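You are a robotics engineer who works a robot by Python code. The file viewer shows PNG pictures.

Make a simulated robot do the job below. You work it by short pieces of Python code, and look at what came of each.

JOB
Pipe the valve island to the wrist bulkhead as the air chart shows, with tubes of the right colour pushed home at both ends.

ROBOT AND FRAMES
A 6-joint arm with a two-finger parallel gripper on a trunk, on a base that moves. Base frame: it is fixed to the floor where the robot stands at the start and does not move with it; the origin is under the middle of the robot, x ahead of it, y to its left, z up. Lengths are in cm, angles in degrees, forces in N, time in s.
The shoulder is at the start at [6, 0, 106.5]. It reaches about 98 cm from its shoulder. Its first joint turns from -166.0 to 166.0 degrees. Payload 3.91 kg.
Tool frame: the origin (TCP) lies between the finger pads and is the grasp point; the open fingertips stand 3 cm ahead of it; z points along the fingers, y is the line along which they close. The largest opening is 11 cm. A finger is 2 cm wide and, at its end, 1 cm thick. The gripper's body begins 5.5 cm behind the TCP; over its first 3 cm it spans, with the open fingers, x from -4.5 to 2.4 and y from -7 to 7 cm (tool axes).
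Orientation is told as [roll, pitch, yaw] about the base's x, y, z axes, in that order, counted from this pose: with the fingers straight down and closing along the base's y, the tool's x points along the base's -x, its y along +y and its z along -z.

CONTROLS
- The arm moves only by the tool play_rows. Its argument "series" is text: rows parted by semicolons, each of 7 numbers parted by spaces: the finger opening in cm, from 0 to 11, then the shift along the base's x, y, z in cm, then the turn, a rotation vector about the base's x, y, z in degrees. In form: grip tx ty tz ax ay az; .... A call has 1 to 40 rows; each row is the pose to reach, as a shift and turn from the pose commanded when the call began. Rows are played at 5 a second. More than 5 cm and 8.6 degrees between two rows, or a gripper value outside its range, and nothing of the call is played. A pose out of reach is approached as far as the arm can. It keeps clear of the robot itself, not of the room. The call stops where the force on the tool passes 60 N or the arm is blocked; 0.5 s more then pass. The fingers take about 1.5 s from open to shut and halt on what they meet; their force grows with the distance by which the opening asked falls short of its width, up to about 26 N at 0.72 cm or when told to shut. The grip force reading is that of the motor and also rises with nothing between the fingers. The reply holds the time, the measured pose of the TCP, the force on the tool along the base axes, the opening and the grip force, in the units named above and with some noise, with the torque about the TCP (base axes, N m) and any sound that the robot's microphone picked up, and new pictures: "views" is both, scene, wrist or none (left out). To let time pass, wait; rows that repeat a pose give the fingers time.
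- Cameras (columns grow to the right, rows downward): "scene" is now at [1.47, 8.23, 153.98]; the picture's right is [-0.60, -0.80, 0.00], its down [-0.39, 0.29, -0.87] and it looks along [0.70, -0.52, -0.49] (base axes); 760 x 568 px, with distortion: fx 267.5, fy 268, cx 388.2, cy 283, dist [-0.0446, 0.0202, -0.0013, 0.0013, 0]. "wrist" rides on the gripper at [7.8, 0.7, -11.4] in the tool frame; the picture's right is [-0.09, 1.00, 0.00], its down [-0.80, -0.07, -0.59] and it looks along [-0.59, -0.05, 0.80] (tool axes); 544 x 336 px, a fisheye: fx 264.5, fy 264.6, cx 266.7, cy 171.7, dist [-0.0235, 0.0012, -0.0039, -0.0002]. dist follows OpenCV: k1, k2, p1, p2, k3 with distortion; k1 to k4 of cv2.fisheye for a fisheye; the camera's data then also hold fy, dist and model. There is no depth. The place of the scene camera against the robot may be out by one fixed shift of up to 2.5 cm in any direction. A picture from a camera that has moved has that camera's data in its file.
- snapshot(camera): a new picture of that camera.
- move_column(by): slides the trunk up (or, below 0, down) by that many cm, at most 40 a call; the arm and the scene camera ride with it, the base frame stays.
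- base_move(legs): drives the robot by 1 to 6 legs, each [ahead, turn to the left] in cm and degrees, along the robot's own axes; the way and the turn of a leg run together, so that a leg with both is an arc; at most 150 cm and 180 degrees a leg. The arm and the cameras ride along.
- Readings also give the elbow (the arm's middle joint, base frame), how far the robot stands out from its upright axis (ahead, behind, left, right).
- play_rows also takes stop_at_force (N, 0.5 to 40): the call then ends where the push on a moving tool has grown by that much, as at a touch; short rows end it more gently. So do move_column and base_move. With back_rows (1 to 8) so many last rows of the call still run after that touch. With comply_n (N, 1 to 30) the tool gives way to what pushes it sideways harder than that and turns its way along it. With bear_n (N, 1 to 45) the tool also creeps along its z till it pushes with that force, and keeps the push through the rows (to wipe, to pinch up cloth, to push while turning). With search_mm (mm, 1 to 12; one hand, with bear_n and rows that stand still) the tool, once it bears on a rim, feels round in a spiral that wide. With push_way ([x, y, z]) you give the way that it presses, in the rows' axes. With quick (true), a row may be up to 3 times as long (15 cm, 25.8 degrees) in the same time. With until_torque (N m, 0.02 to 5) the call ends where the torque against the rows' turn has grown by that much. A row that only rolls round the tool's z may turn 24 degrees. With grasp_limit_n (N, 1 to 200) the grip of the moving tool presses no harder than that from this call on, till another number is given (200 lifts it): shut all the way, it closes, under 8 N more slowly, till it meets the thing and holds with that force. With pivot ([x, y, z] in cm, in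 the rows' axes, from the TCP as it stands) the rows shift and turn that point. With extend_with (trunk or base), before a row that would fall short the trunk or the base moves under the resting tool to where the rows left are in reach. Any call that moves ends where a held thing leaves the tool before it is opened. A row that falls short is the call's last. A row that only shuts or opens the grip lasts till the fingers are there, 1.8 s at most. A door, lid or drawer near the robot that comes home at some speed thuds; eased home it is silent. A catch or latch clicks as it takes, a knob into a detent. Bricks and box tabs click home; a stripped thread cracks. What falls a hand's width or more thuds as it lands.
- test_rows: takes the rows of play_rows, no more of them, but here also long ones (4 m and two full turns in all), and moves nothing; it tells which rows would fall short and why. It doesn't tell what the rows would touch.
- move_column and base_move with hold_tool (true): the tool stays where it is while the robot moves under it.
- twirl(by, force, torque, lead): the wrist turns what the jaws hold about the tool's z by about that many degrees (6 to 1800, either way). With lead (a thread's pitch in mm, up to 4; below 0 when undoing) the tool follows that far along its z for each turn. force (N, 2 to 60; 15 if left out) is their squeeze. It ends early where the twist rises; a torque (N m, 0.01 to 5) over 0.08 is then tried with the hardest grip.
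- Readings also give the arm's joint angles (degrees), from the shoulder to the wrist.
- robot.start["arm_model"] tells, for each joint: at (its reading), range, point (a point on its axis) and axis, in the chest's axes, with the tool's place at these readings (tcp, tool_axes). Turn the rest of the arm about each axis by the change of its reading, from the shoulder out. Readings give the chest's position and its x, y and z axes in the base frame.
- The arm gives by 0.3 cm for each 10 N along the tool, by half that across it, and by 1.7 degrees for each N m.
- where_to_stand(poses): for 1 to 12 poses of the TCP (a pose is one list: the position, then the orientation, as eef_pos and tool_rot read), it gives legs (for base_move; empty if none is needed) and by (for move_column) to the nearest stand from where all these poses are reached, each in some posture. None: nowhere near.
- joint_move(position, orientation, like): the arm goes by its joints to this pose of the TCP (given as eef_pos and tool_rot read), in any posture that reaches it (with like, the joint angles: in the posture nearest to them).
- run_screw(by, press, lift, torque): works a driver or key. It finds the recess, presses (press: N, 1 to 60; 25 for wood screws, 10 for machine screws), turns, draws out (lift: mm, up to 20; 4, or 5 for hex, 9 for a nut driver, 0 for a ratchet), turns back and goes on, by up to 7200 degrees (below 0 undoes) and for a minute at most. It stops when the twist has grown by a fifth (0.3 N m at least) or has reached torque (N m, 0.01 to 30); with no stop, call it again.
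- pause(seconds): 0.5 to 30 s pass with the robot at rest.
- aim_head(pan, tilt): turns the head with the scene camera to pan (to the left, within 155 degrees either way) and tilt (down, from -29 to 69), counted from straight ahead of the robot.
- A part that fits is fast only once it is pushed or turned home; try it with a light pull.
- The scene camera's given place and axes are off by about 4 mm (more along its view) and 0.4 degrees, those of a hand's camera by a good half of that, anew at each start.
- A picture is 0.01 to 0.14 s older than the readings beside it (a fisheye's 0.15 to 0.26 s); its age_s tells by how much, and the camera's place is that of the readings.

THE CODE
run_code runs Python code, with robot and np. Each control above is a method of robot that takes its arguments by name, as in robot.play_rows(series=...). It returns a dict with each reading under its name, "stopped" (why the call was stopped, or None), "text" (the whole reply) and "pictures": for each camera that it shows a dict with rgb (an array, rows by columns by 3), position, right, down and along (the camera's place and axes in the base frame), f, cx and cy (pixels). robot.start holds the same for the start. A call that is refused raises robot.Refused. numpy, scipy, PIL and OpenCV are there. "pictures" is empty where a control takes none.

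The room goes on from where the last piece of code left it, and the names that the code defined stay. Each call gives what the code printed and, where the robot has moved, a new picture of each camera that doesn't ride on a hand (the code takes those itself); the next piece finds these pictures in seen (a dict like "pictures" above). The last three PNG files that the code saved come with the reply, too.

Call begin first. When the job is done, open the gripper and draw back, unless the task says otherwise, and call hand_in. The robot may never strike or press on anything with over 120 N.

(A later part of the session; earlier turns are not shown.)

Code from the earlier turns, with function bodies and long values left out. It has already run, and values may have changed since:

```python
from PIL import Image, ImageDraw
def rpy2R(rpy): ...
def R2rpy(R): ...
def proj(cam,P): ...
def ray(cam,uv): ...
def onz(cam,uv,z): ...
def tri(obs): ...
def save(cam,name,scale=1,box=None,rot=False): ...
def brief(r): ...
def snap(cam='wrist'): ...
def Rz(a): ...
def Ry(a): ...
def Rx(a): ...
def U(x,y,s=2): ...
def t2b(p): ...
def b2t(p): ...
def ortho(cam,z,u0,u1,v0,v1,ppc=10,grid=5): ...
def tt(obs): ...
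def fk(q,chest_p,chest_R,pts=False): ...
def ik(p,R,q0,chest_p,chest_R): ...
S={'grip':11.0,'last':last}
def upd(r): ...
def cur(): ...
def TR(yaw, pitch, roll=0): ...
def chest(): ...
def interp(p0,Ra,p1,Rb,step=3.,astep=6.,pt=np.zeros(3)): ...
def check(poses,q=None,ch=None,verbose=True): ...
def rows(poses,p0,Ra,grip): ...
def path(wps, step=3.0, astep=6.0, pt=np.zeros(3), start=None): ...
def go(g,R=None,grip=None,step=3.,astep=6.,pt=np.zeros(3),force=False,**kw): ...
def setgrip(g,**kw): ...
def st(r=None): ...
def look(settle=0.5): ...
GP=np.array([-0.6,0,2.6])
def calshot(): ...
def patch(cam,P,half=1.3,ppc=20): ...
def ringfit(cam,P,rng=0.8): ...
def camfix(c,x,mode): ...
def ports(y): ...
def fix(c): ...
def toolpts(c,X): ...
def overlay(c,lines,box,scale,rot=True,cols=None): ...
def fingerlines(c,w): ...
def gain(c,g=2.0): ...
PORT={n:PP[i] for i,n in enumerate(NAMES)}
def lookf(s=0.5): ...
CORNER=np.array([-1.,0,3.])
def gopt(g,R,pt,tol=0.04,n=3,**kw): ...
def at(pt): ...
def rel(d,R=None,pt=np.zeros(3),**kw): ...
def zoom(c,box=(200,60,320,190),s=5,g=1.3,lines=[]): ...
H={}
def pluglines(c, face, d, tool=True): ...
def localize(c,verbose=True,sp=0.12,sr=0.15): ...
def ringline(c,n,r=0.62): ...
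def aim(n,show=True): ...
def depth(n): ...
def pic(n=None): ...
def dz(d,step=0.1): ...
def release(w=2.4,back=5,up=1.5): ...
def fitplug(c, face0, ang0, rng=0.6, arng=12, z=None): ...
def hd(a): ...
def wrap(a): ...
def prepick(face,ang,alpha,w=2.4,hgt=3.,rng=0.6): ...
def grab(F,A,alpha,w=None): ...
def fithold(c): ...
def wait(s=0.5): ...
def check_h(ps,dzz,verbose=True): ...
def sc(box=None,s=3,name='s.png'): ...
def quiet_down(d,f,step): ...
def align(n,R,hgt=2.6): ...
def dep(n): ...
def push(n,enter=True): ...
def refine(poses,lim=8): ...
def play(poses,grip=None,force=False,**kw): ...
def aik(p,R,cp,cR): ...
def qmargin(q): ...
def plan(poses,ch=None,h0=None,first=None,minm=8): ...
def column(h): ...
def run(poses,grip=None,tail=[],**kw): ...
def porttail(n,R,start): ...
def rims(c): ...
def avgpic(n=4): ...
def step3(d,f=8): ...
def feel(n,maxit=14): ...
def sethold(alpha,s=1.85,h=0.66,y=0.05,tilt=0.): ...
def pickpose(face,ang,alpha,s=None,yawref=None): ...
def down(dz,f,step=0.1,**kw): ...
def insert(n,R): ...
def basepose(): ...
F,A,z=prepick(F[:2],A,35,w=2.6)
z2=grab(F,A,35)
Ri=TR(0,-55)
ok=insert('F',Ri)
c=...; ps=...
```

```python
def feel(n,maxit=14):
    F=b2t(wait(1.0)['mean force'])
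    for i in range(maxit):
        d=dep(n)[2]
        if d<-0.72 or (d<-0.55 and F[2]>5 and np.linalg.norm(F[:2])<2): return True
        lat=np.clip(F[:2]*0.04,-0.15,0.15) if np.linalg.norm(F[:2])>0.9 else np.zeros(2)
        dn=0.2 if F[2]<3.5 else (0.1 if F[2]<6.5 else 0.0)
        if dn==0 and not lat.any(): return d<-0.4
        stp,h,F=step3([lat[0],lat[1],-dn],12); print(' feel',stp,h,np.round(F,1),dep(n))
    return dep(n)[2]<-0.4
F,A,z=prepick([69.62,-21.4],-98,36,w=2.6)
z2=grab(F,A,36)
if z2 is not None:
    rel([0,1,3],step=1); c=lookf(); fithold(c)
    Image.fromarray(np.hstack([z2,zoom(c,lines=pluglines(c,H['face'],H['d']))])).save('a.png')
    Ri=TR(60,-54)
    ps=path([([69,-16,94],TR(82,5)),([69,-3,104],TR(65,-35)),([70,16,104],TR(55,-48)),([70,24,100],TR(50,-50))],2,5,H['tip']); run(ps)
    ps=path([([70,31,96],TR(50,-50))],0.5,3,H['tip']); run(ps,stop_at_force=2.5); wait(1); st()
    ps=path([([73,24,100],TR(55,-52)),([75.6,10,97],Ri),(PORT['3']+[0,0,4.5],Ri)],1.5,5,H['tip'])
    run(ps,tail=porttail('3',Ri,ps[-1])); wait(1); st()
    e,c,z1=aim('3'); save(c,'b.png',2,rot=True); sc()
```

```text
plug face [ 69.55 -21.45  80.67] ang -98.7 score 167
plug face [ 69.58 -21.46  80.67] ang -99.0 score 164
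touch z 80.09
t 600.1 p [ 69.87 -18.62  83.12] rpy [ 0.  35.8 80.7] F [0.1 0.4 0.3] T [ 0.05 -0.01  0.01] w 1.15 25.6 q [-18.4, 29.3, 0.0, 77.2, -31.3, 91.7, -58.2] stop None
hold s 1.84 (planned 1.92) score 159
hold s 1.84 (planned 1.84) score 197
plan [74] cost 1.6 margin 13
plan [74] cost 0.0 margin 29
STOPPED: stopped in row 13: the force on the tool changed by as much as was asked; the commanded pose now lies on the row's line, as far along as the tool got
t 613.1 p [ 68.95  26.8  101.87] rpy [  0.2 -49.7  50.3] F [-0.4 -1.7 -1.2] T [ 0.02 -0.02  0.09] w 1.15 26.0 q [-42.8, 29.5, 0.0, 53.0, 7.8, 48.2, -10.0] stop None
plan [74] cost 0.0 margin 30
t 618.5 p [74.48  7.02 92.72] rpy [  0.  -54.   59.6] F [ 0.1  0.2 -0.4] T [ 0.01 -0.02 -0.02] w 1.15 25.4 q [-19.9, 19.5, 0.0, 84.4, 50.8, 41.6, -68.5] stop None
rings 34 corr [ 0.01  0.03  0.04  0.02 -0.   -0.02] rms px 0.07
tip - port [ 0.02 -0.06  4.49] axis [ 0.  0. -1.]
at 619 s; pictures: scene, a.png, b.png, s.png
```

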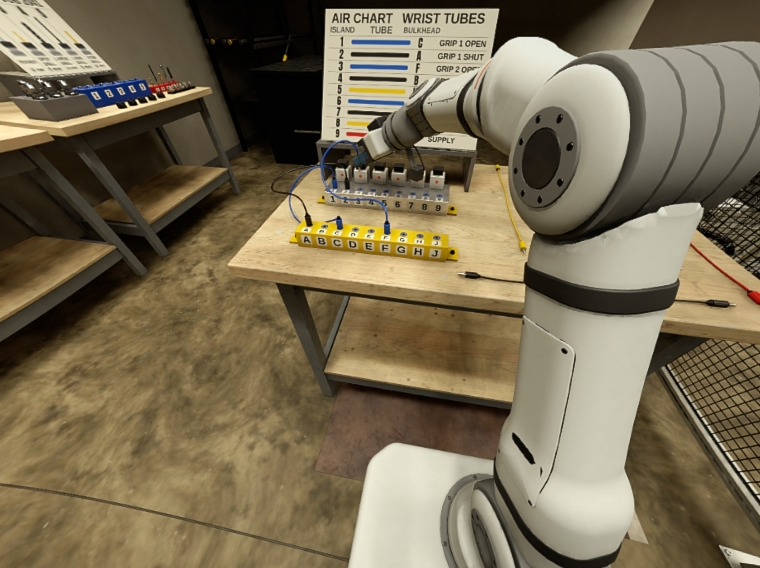

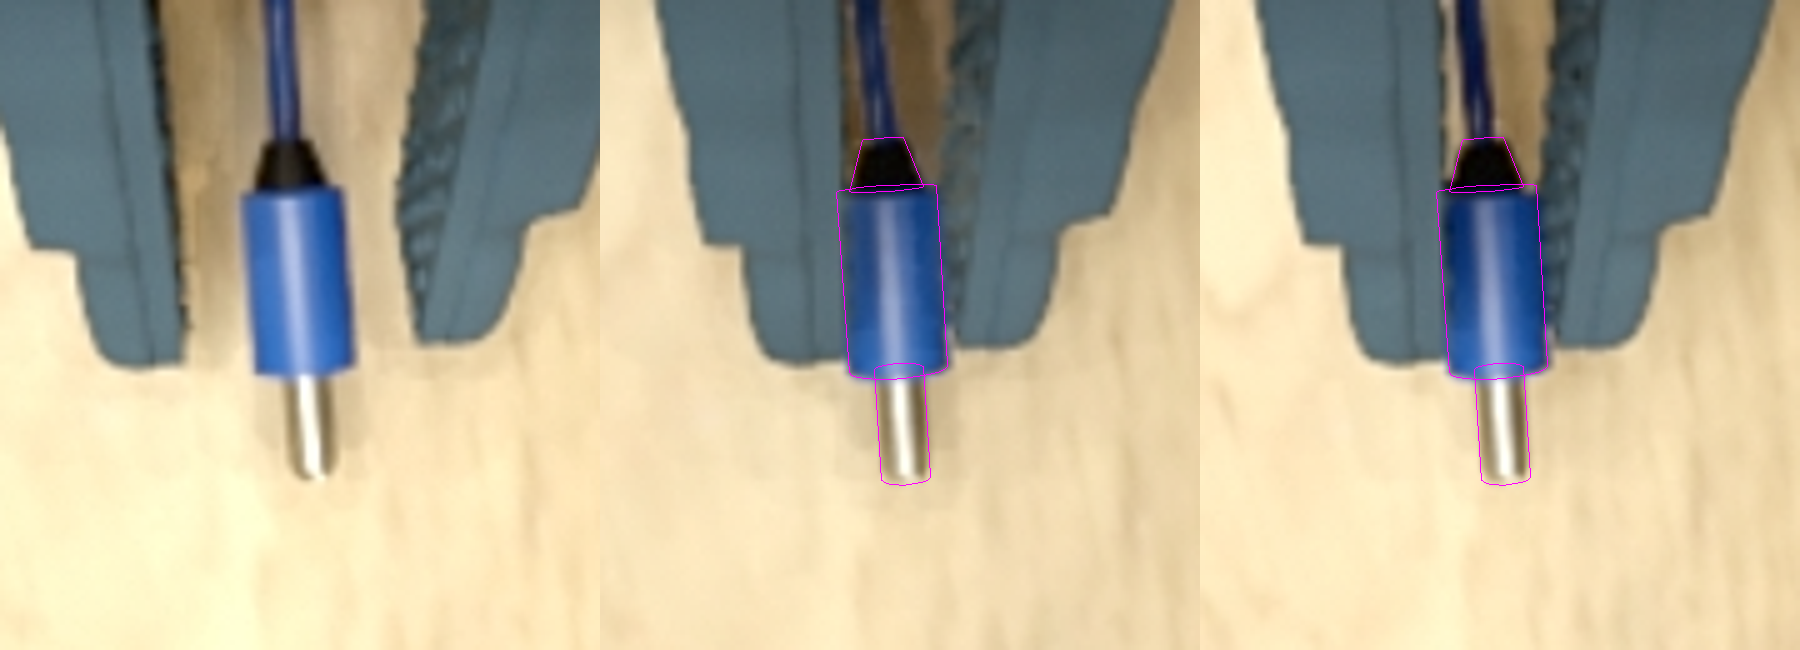

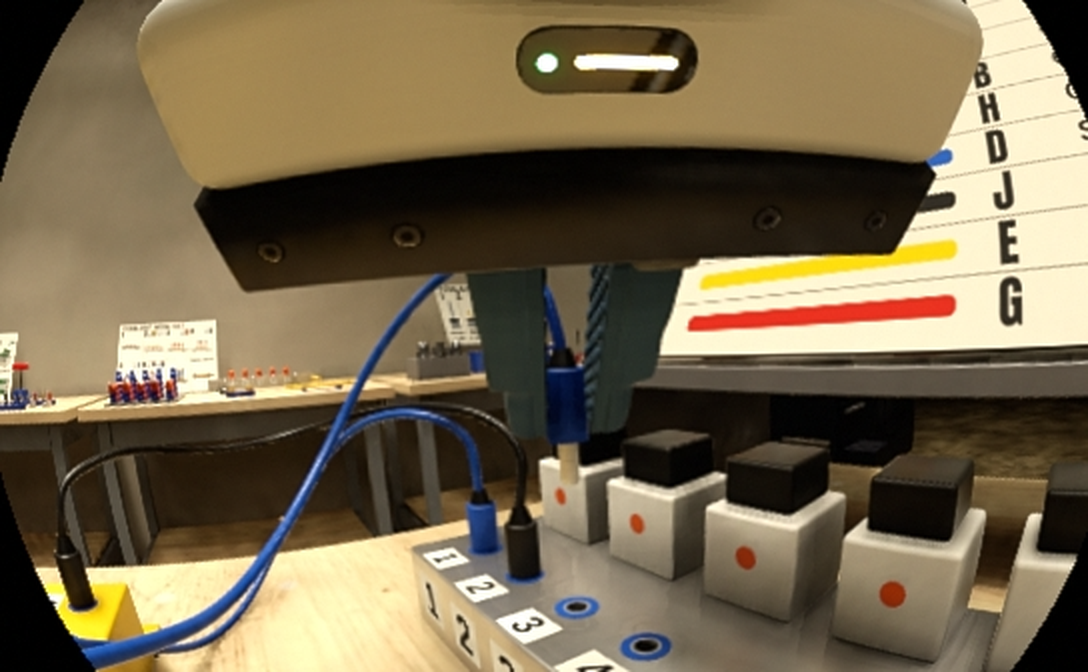

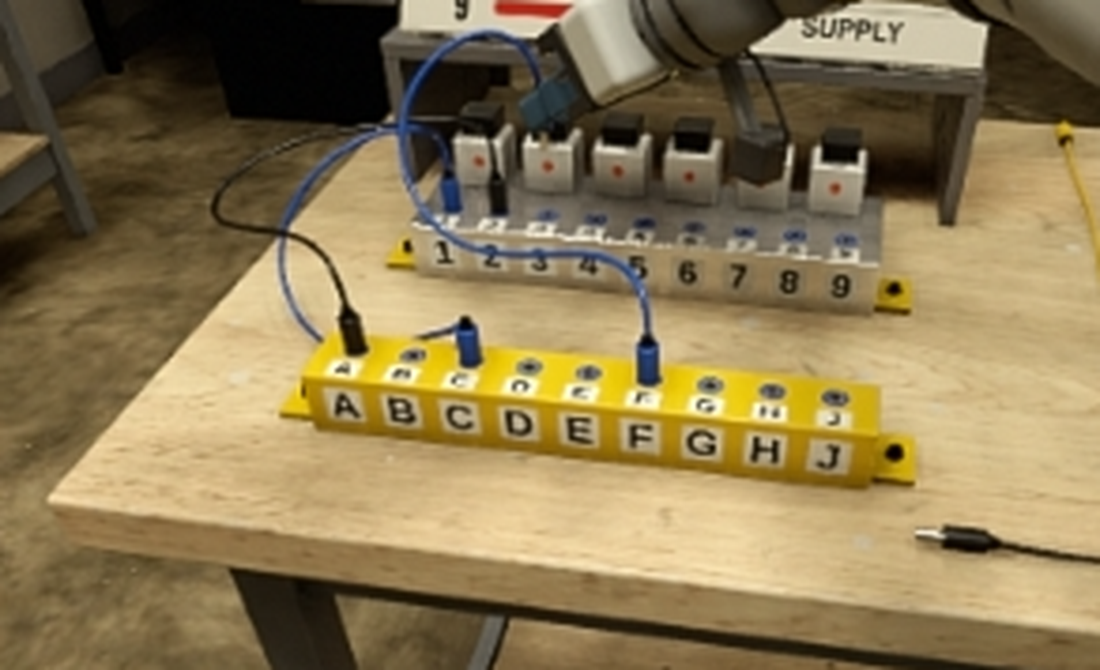

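```python
ok=insert('3',Ri)
if ok:
    release(2.2,4,3)
    ps=path([([70,-2,101],TR(45,-40)),([58,6,106],TR(0,-10))],2.5,6,GP); run(ps,grip=10)
    c=lookf(); save(c,'c.png',2,rot=True)
```

```text
rings 34 corr [ 0.01  0.03  0.03  0.02 -0.   -0.02] rms px 0.07
tip - port [ 0.02 -0.06  4.49] axis [ 0.  0. -1.]
rings 45 corr [-0.06 -0.04  0.04  0.    0.01  0.01] rms px 0.09
err [ 0.04 -0.04  2.58]
above port [-0.25 -0.07  0.42] [ 0.1  0.1 -0. ]
touch False [] [2.5 0.3 2.7] [-0.06 -0.07 -0.44]
 feel False [] [0.4 0.  4.4] [-0.15 -0.15 -0.37]
 feel False [] [-0.1 -0.   3.2] [-0.12 -0.07 -0.66]
 feel False [] [-0.1  0.3  4.7] [-0.12 -0.14 -0.69]
 feel False [] [2.2 0.7 4.7] [-0.12 -0.15 -0.71]
 feel False [] [ 0.6 -1.6  6.4] [-0.12  0.04 -0.79]
push False [] [0.5 1.  9.6] [-0.06 -0.02 -1.03]
push False [] [ 0.7  1.1 11.8] [-0.06  0.03 -1.  ]
push False ['heard: snap'] [-1.4  0.8 10.1] [ 0.08 -0.08 -1.37]
seat False [] [-0.8  0.8 12.4] [-0.03  0.01 -1.49]
pull [-1.8 -1.2 -6.3] moved 0.04
seated
t 655.4 p [72.57  3.66 89.82] rpy [ -0.5 -54.2  60.4] F [0.3 0.4 0.5] T [-0.03  0.01  0.  ] w 2.26 0.0 q [-16.9, 16.3, 0.0, 93.6, 57.6, 40.9, -79.1] stop None
  >> joints allow a turn about the tool's z of: [250.0, -90.0]
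plan [74] cost 0.4 margin 9
at 661 s; pictures: scene, a.png, b.png, c.png
```

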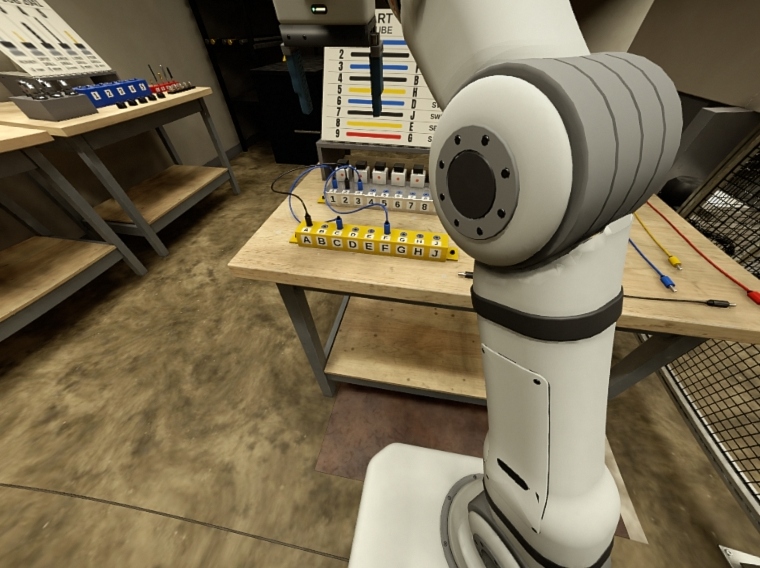

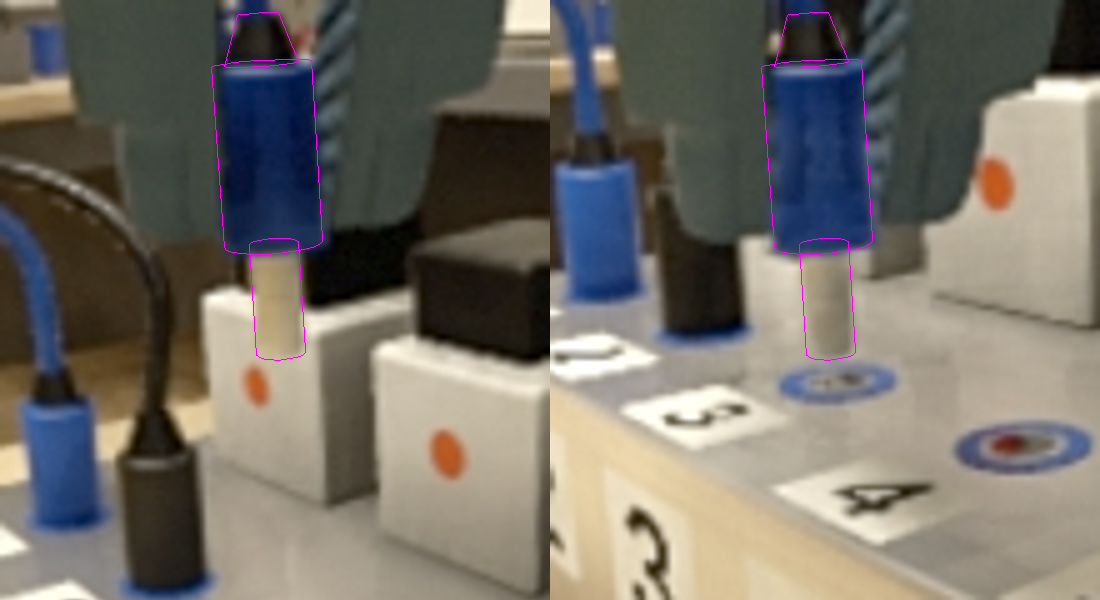

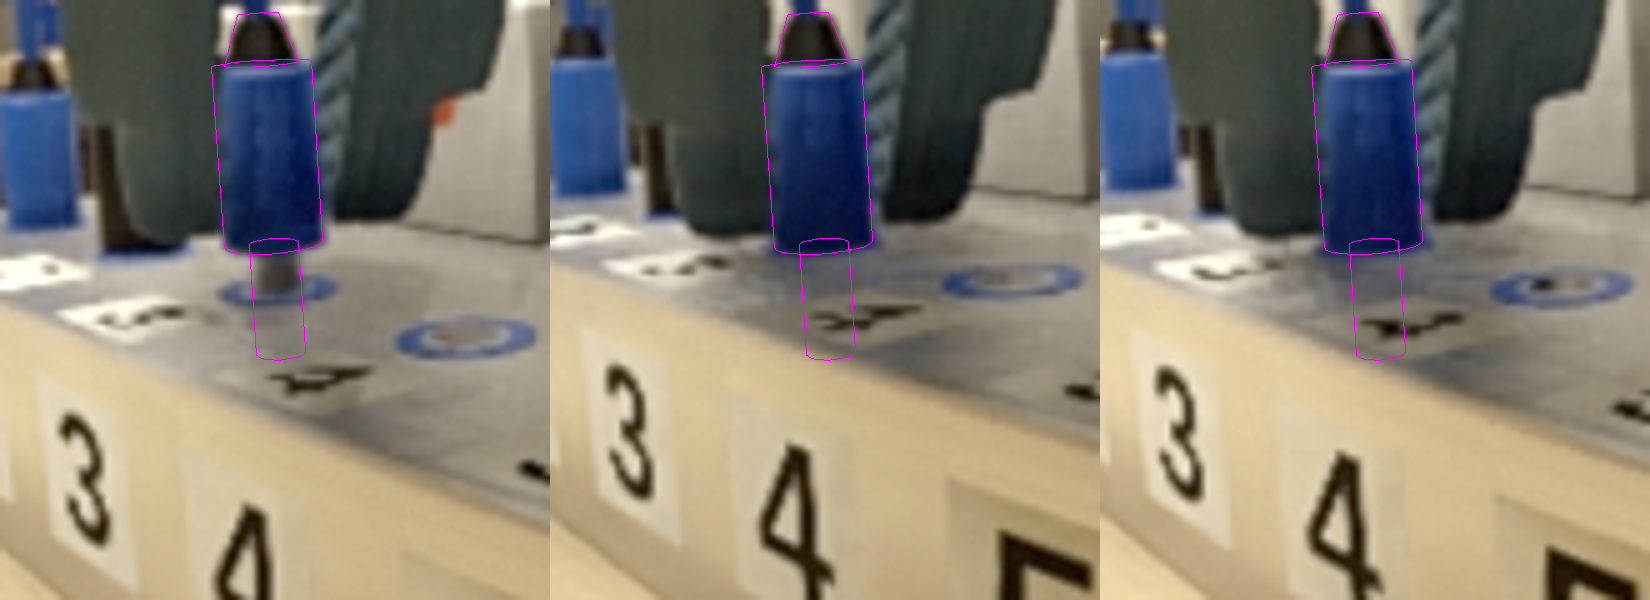

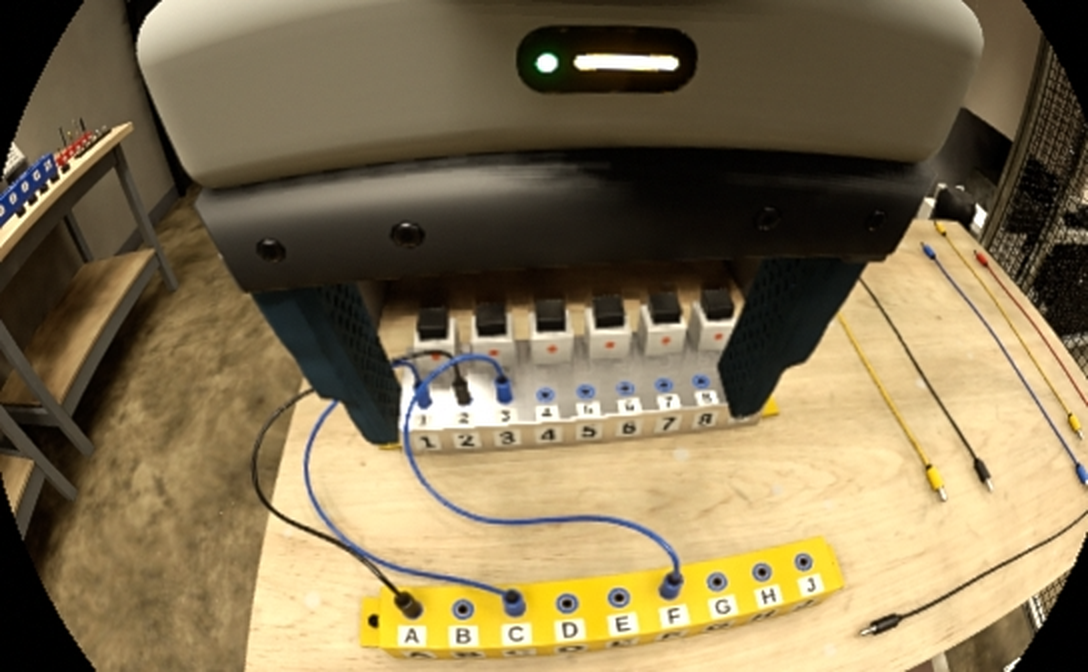

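```python
def fetch(face,ang,alpha=35,w=2.6):
    g,R,s=pickpose([face[0],face[1],0],ang,30)
    run(path([([58,0.5*(face[1]+at(CORNER)[1]),106],TR(0,0)),(g+[0,0,18],TR(wrap(ang+180),18)),(g+[0,0,8],R)],3,6,CORNER),grip=3,tail=path([(g,TR(wrap(ang+180),alpha))],3,6,CORNER,start=(g+[0,0,8]-R@CORNER,R)))
    c=lookf(); F,A,s_=fitplug(c,face,ang,1.0,12); print(F,A,s_)
    F,A,z=prepick(F[:2],A,alpha,w=w)
    z2=grab(F,A,alpha)
    if z2 is None: Image.fromarray(z).save('a.png'); return False
    rel([0,0,3],step=1); c=lookf(); fithold(c)
    Image.fromarray(np.hstack([z,z2[:,600:],zoom(c,lines=pluglines(c,H['face'],H['d']))])).save('a.png')
    return 1.05<S['last']['grip_width']<1.3
def hang(to):
    p=at(H['tip'])
    ps=path([([p[0],p[1],92],TR(0,28)),([p[0]+1,p[1],108],TR(0,12)),([p[0]+2,p[1],125],TR(0,-10))],1.5,4,H['tip']); run(ps); wait(1.5)
    ps=path([([to[0],to[1],125],TR(0,-10))],1.2,4,H['tip']); run(ps); wait(2); st()
    c=lookf(); save(c,'b.png',2,rot=True); return c
if fetch([60.6,-37.5],180): c=hang([58,-20])
```

```text
plan [92] cost 3.5 margin 23
[ 60.589 -37.35   80.67 ] 180.28302766915058 188.67836985011007
plug face [ 60.58 -37.26  80.67] ang 180.0 score 183
plug face [ 60.62 -37.37  80.67] ang 179.9 score 153
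touch z 80.05
t 679.1 p [ 63.28 -37.29  83.29] rpy [ 0.2 35.  -0.1] F [-0.3  0.2 -0.4] T [ 0.03 -0.01  0.01] w 1.2 26.0 q [11.2, 40.9, 0.0, 86.2, -6.2, 87.5, -9.0] stop None
hold s 1.80 (planned 1.94) score 161
hold s 1.78 (planned 1.80) score 259
plan [91, 100] cost 3.3 margin 22
plan [100] cost 0.0 margin 24
t 696.7 p [ 58.9  -20.08 129.76] rpy [-0.1 -9.9  0.1] F [ 0.2 -0.  -0.4] T [-0.01  0.02 -0.01] w 1.2 26.0 q [-7.9, 0.9, 0.0, 80.1, -1.4, 89.2, 7.6] stop None
at 697 s; pictures: scene, a.png, b.png
```

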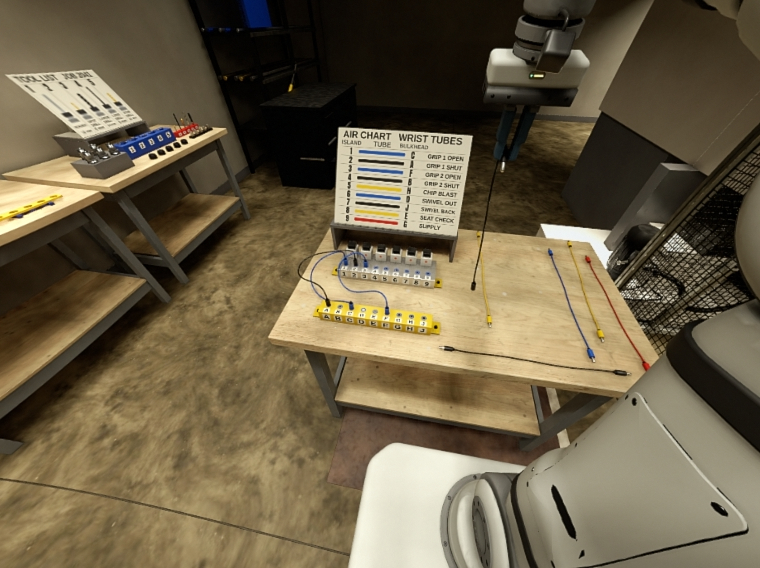

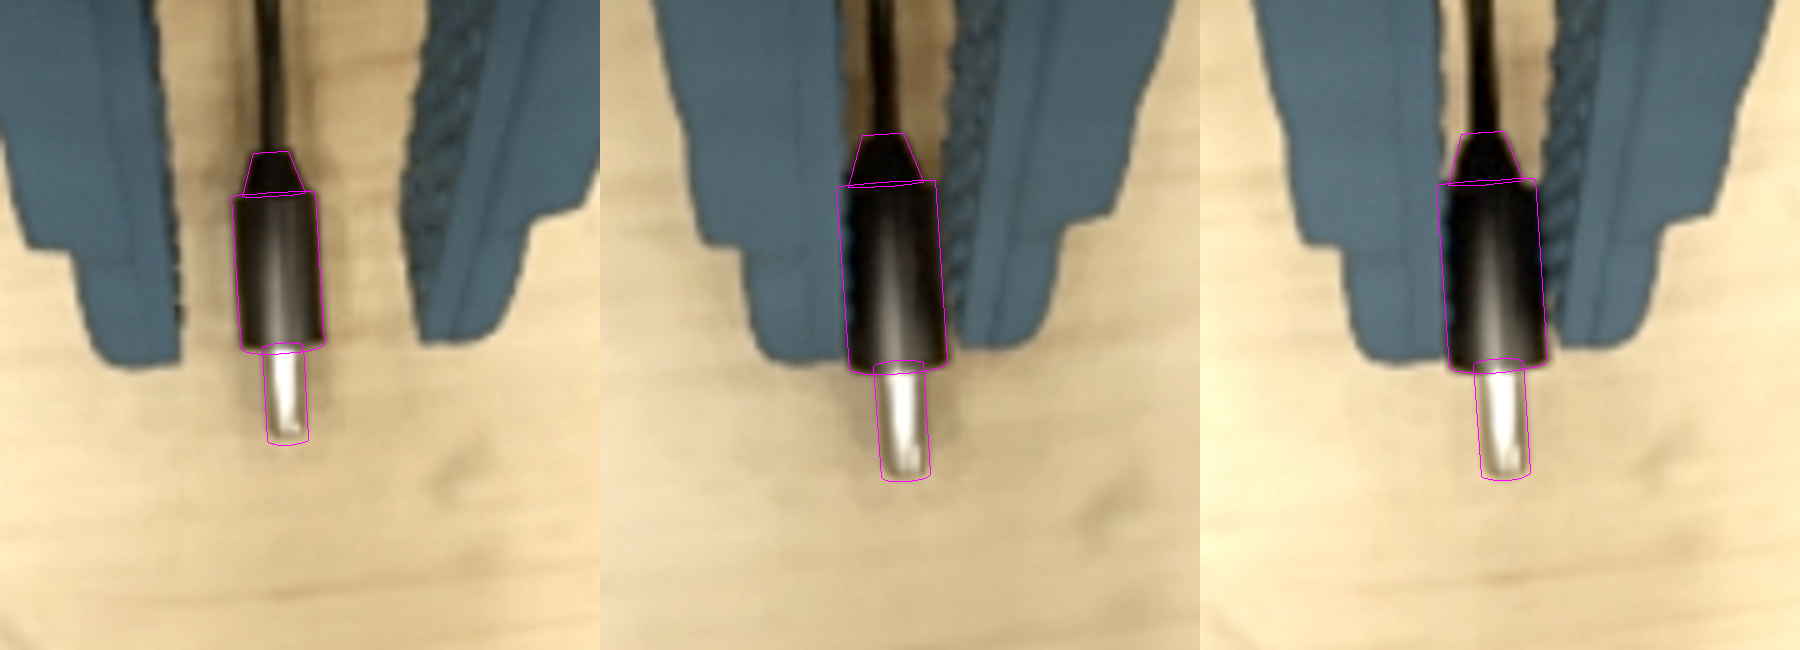

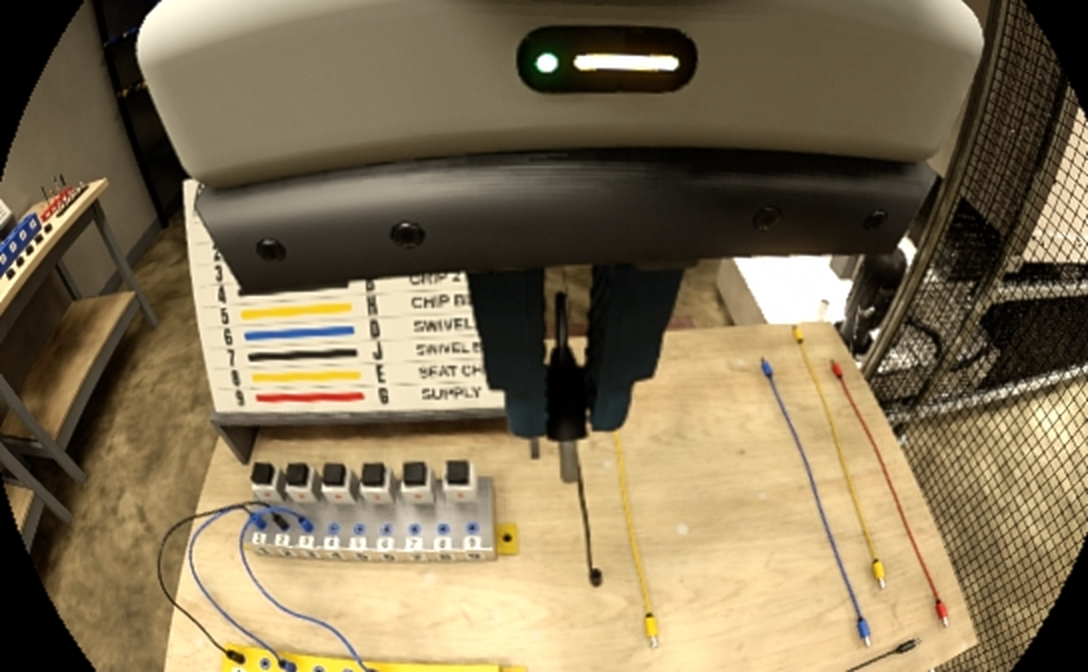

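```python
Ri=TR(0,-55)
ps=path([([58,-20,119],TR(0,-10)),([58,-18,114],TR(0,-12)),([59,-7,108],TR(0,-22)),([59,5,102],TR(0,-38))],1.2,4,H['tip'])
run(ps); wait(1)
ps=path([([58,12.5,96],TR(0,-52)),(PORT['B']+[0,0,4.5],Ri)],1.2,4,H['tip'])
run(ps,tail=porttail('B',Ri,ps[-1])); wait(1); st()
e,c,z1=aim('B'); save(c,'b.png',2,rot=True); sc()
```

```text
plan [100] cost 0.0 margin 27
plan [100] cost 0.0 margin 20
t 714.4 p [55.41 12.24 92.68] rpy [  0.3 -54.9  -0.4] F [-0.   0.1 -0.3] T [0.05 0.01 0.02] w 1.2 25.5 q [-58.7, 27.4, 0.0, 121.0, -95.0, 44.5, 140.6] stop None
rings BDEGHJ corr [-0.04  0.01  0.13 -0.02  0.01 -0.04] rms px 0.05
tip - port [ 0.07 -0.21  4.63] axis [-0.002  0.003 -1.   ]
at 715 s; pictures: scene, b.png, s.png
```

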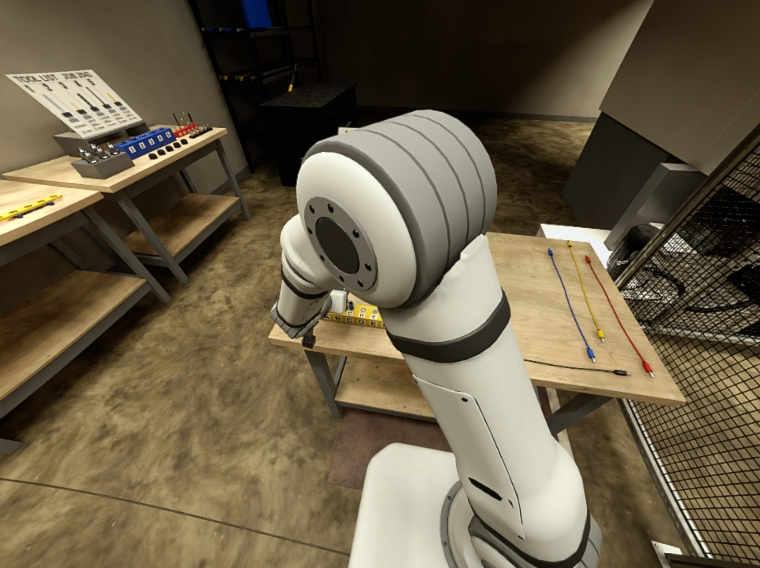

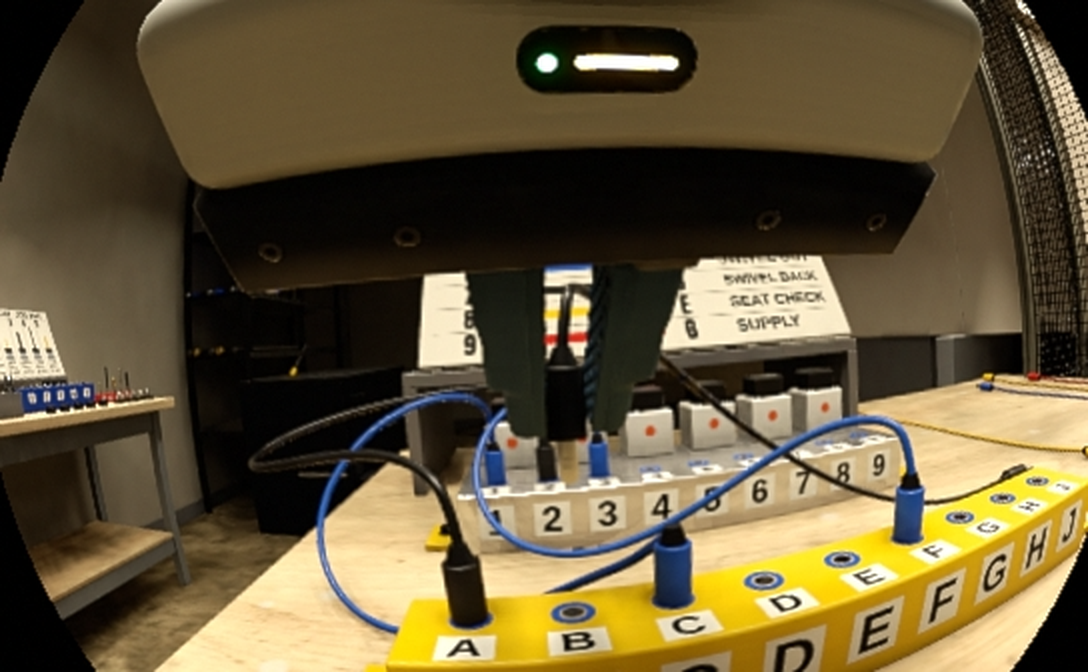

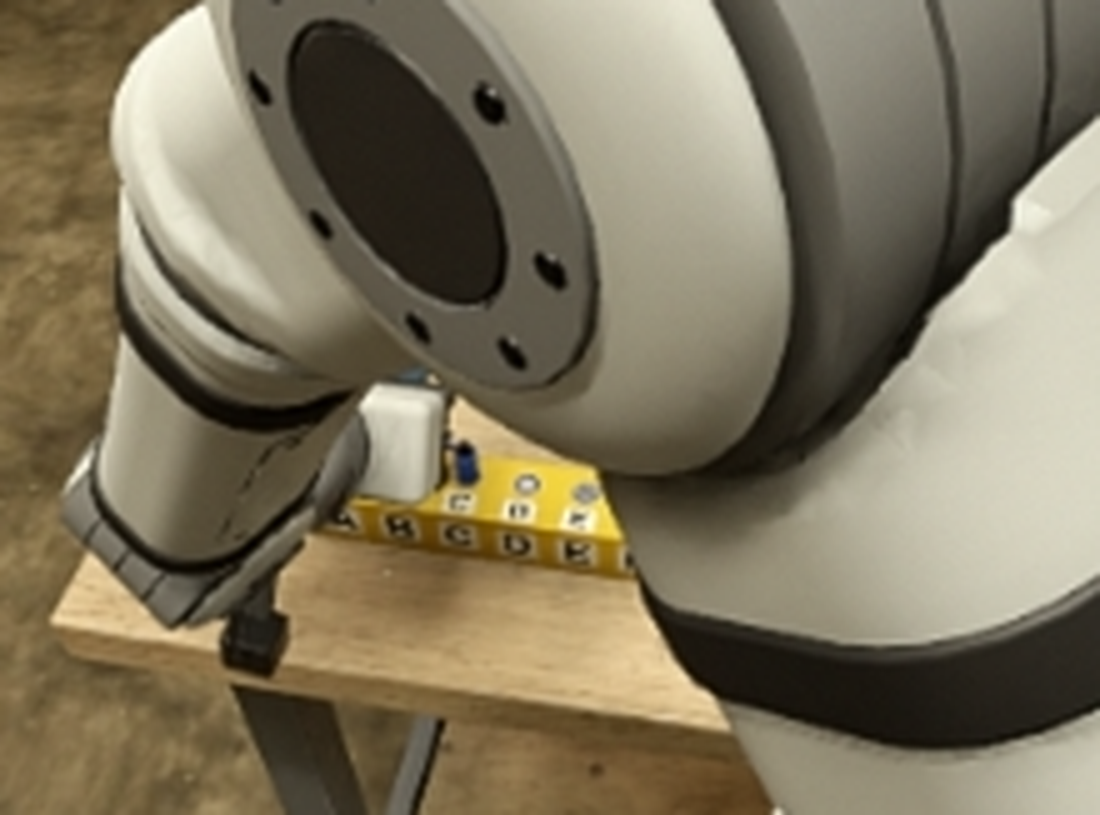

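```python
ok=insert('B',Ri)
if ok:
    release(2.1,4,3)
    ps=path([([52,10,101],TR(10,-40)),([58,-10,103],TR(50,-5)),([67,-18,91],TR(88,28))],2.5,6,CORNER); run(ps,grip=3.5)
    c=lookf(); ortho(c,80.65,58,78,-32,-8,35,1).save('c.png')
```

```text
rings BDEGHJ corr [-0.04  0.01  0.13 -0.02  0.01 -0.04] rms px 0.06
tip - port [ 0.08 -0.21  4.63] axis [-0.002  0.003 -1.   ]
rings DEGHJ corr [-0.04 -0.05  0.16 -0.02  0.01 -0.06] rms px 0.07
err [0.01 0.04 2.55]
above port [-0.05  0.06  0.51] [-0.1 -0.2  0.1]
touch False [] [0.3 3.  3.1] [-0.03 -0.04 -0.36]
 feel False [] [-2.2 -0.1  2.8] [-0.11  0.06 -0.43]
 feel False [] [ 0.4 -2.   3.8] [-0.13  0.05 -0.63]
 feel False [] [ 0.4 -0.2  5.4] [-0.14  0.04 -0.67]
push False [] [ 2.5 -0.4  9.2] [-0.09 -0.03 -0.92]
push False [] [ 2.8 -0.5 11.9] [-0.12  0.08 -0.9 ]
push False ['heard: snap'] [ 0.9 -0.4  9.5] [-0.03 -0.01 -1.16]
seat False [] [ 0.4 -0.4 12.4] [-0.12 -0.03 -1.32]
pull [-1.  -0.1 -6. ] moved -0.02
seated
t 746.9 p [51.12 12.59 89.62] rpy [ -0.7 -55.2   0.5] F [-0.2 -0.1  0.1] T [-0.02  0.02  0.02] w 2.07 0.1 q [-63.8, 29.9, 0.0, 124.7, -96.4, 47.9, 148.4] stop None
  >> joints allow a turn about the tool's z of: [20.0, -320.0]
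plan [100] cost 0.1 margin 21
at 756 s; pictures: scene, a.png, b.png, c.png
```

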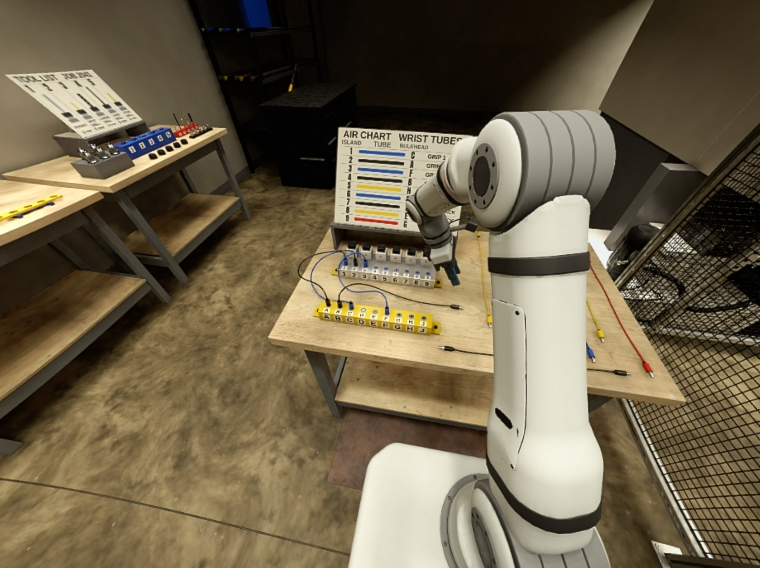

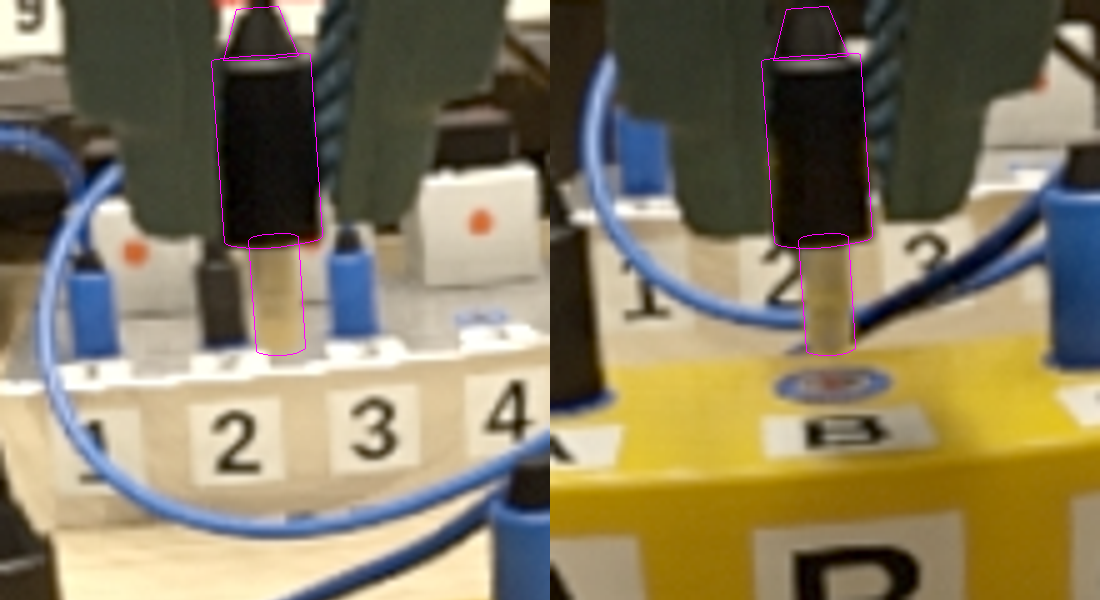

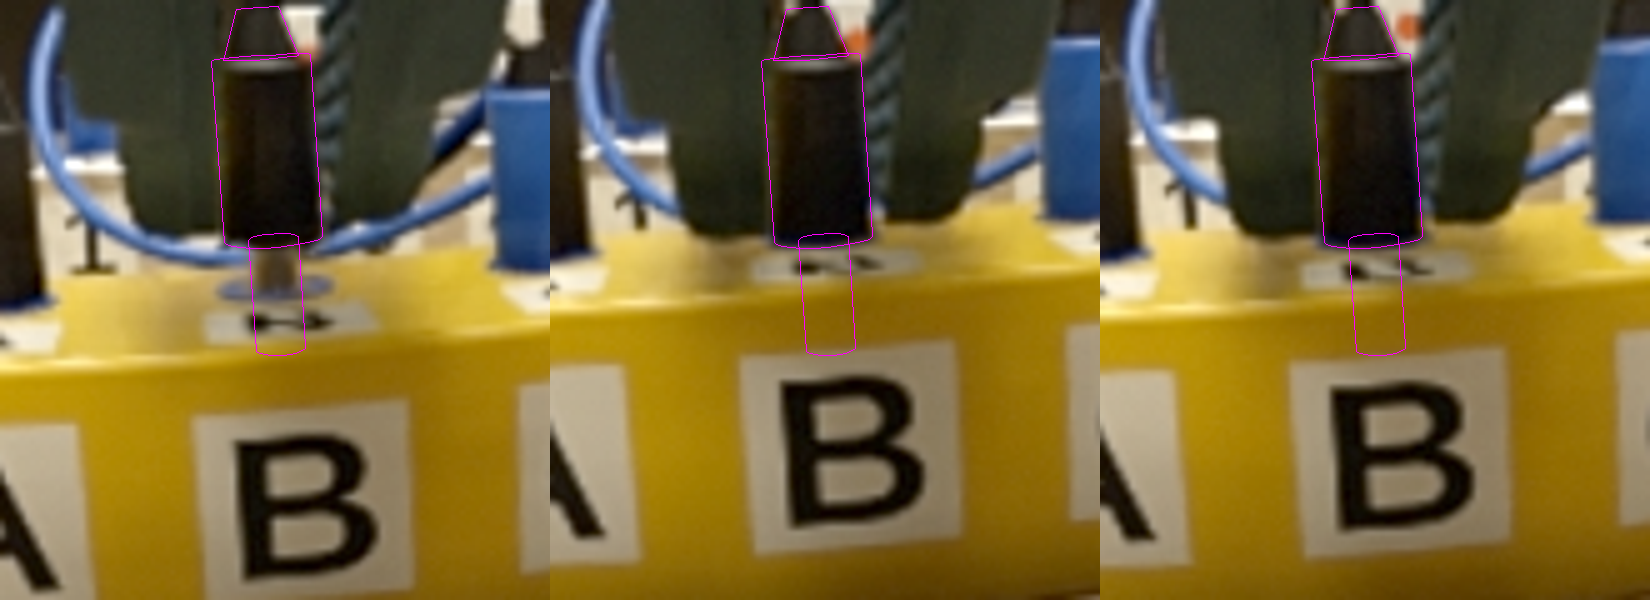

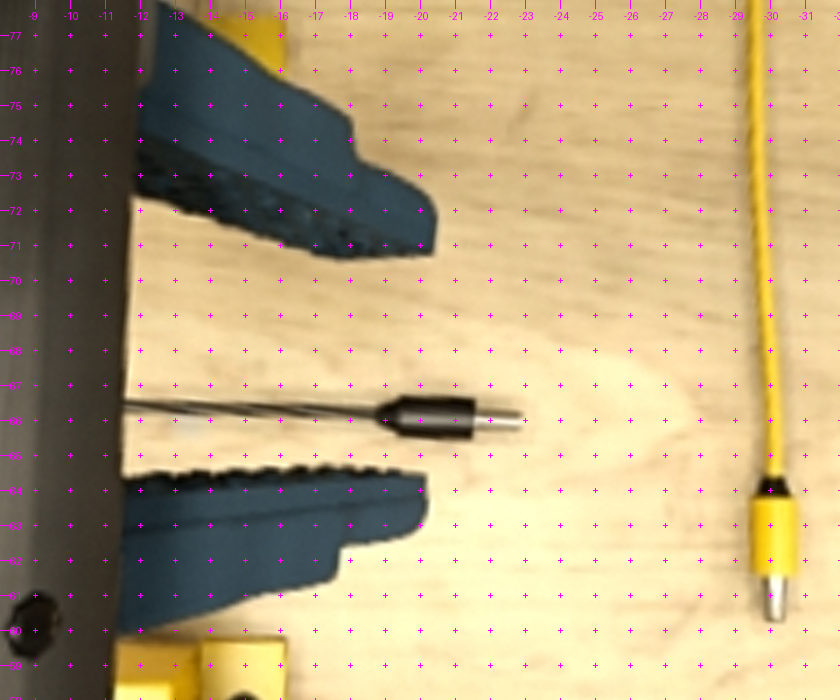

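```python
def second(face,ang,alpha=36):
    F,A,z=prepick(face,ang,alpha,w=2.6)
    z2=grab(F,A,alpha)
    if z2 is None: Image.fromarray(z).save('a.png'); return False
    rel([0,1,3],step=1); c=lookf(); fithold(c)
    Image.fromarray(np.hstack([z,z2[:,600:],zoom(c,lines=pluglines(c,H['face'],H['d']))])).save('a.png')
    return 1.05<S['last']['grip_width']<1.3
def toisland(n,wps,far,back):
    global Ri
    Ri=TR(60,-(90-H['alpha']))
    run(path(wps,2,5,H['tip']))
    run(path([(far,TR(50,-50))],0.5,3,H['tip']),stop_at_force=2.5); wait(1); st()
    ps=path([(back,TR(55,-52)),(PORT[n]+[0,1,13],Ri),(PORT[n]+[0,0,4.5],Ri)],1.5,5,H['tip'])
    run(ps,tail=porttail(n,Ri,ps[-1])); wait(1); st()
    e,c,z1=aim(n); save(c,'b.png',2,rot=True); sc()
if second([66.03,-21.5],-92):
    toisland('4',[([66,-13,93],TR(84,5)),([68,0,104],TR(65,-35)),([70,20,105],TR(55,-48)),([70,34,100],TR(50,-50))],[70,40,95],[73,27,102])
```

```text
plug face [ 66.08 -21.67  80.67] ang -93.0 score 214
plug face [ 66.02 -21.59  80.67] ang -93.0 score 218
touch z 80.09
t 766.5 p [ 66.11 -18.65  83.19] rpy [-0.2 36.3 86.8] F [-0.2  0.3  0.9] T [ 0.02 -0.02 -0.02] w 1.16 26.2 q [-20.3, 42.4, 0.0, 101.4, -39.2, 59.1, -39.2] stop None
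hold s 1.98 (planned 1.92) score 228
hold s 1.92 (planned 1.98) score 227
plan [100, 92] cost 3.3 margin 21
plan [92] cost 0.6 margin 20
t 783.3 p [68.69 38.25 99.44] rpy [ -0.  -49.9  50. ] F [-0.  -0.3 -0.3] T [-0.    0.01  0.01] w 1.16 26.3 q [-50.3, 44.2, 0.0, 59.4, -0.5, 26.5, 0.7] stop None
plan [92] cost 0.7 margin 18
t 791.1 p [74.5   3.66 92.83] rpy [  0.2 -54.1  59.6] F [ 0.2 -0.1 -0.3] T [ 0.   -0.06 -0.01] w 1.16 25.7 q [-16.4, 27.6, 0.0, 101.7, 81.6, 34.4, -108.9] stop None
rings 45 corr [ 0.04  0.03  0.03  0.01 -0.01 -0.02] rms px 0.07
tip - port [ 0.05 -0.02  4.51] axis [-0.001  0.003 -1.   ]
at 792 s; pictures: scene, a.png, b.png, s.png
```

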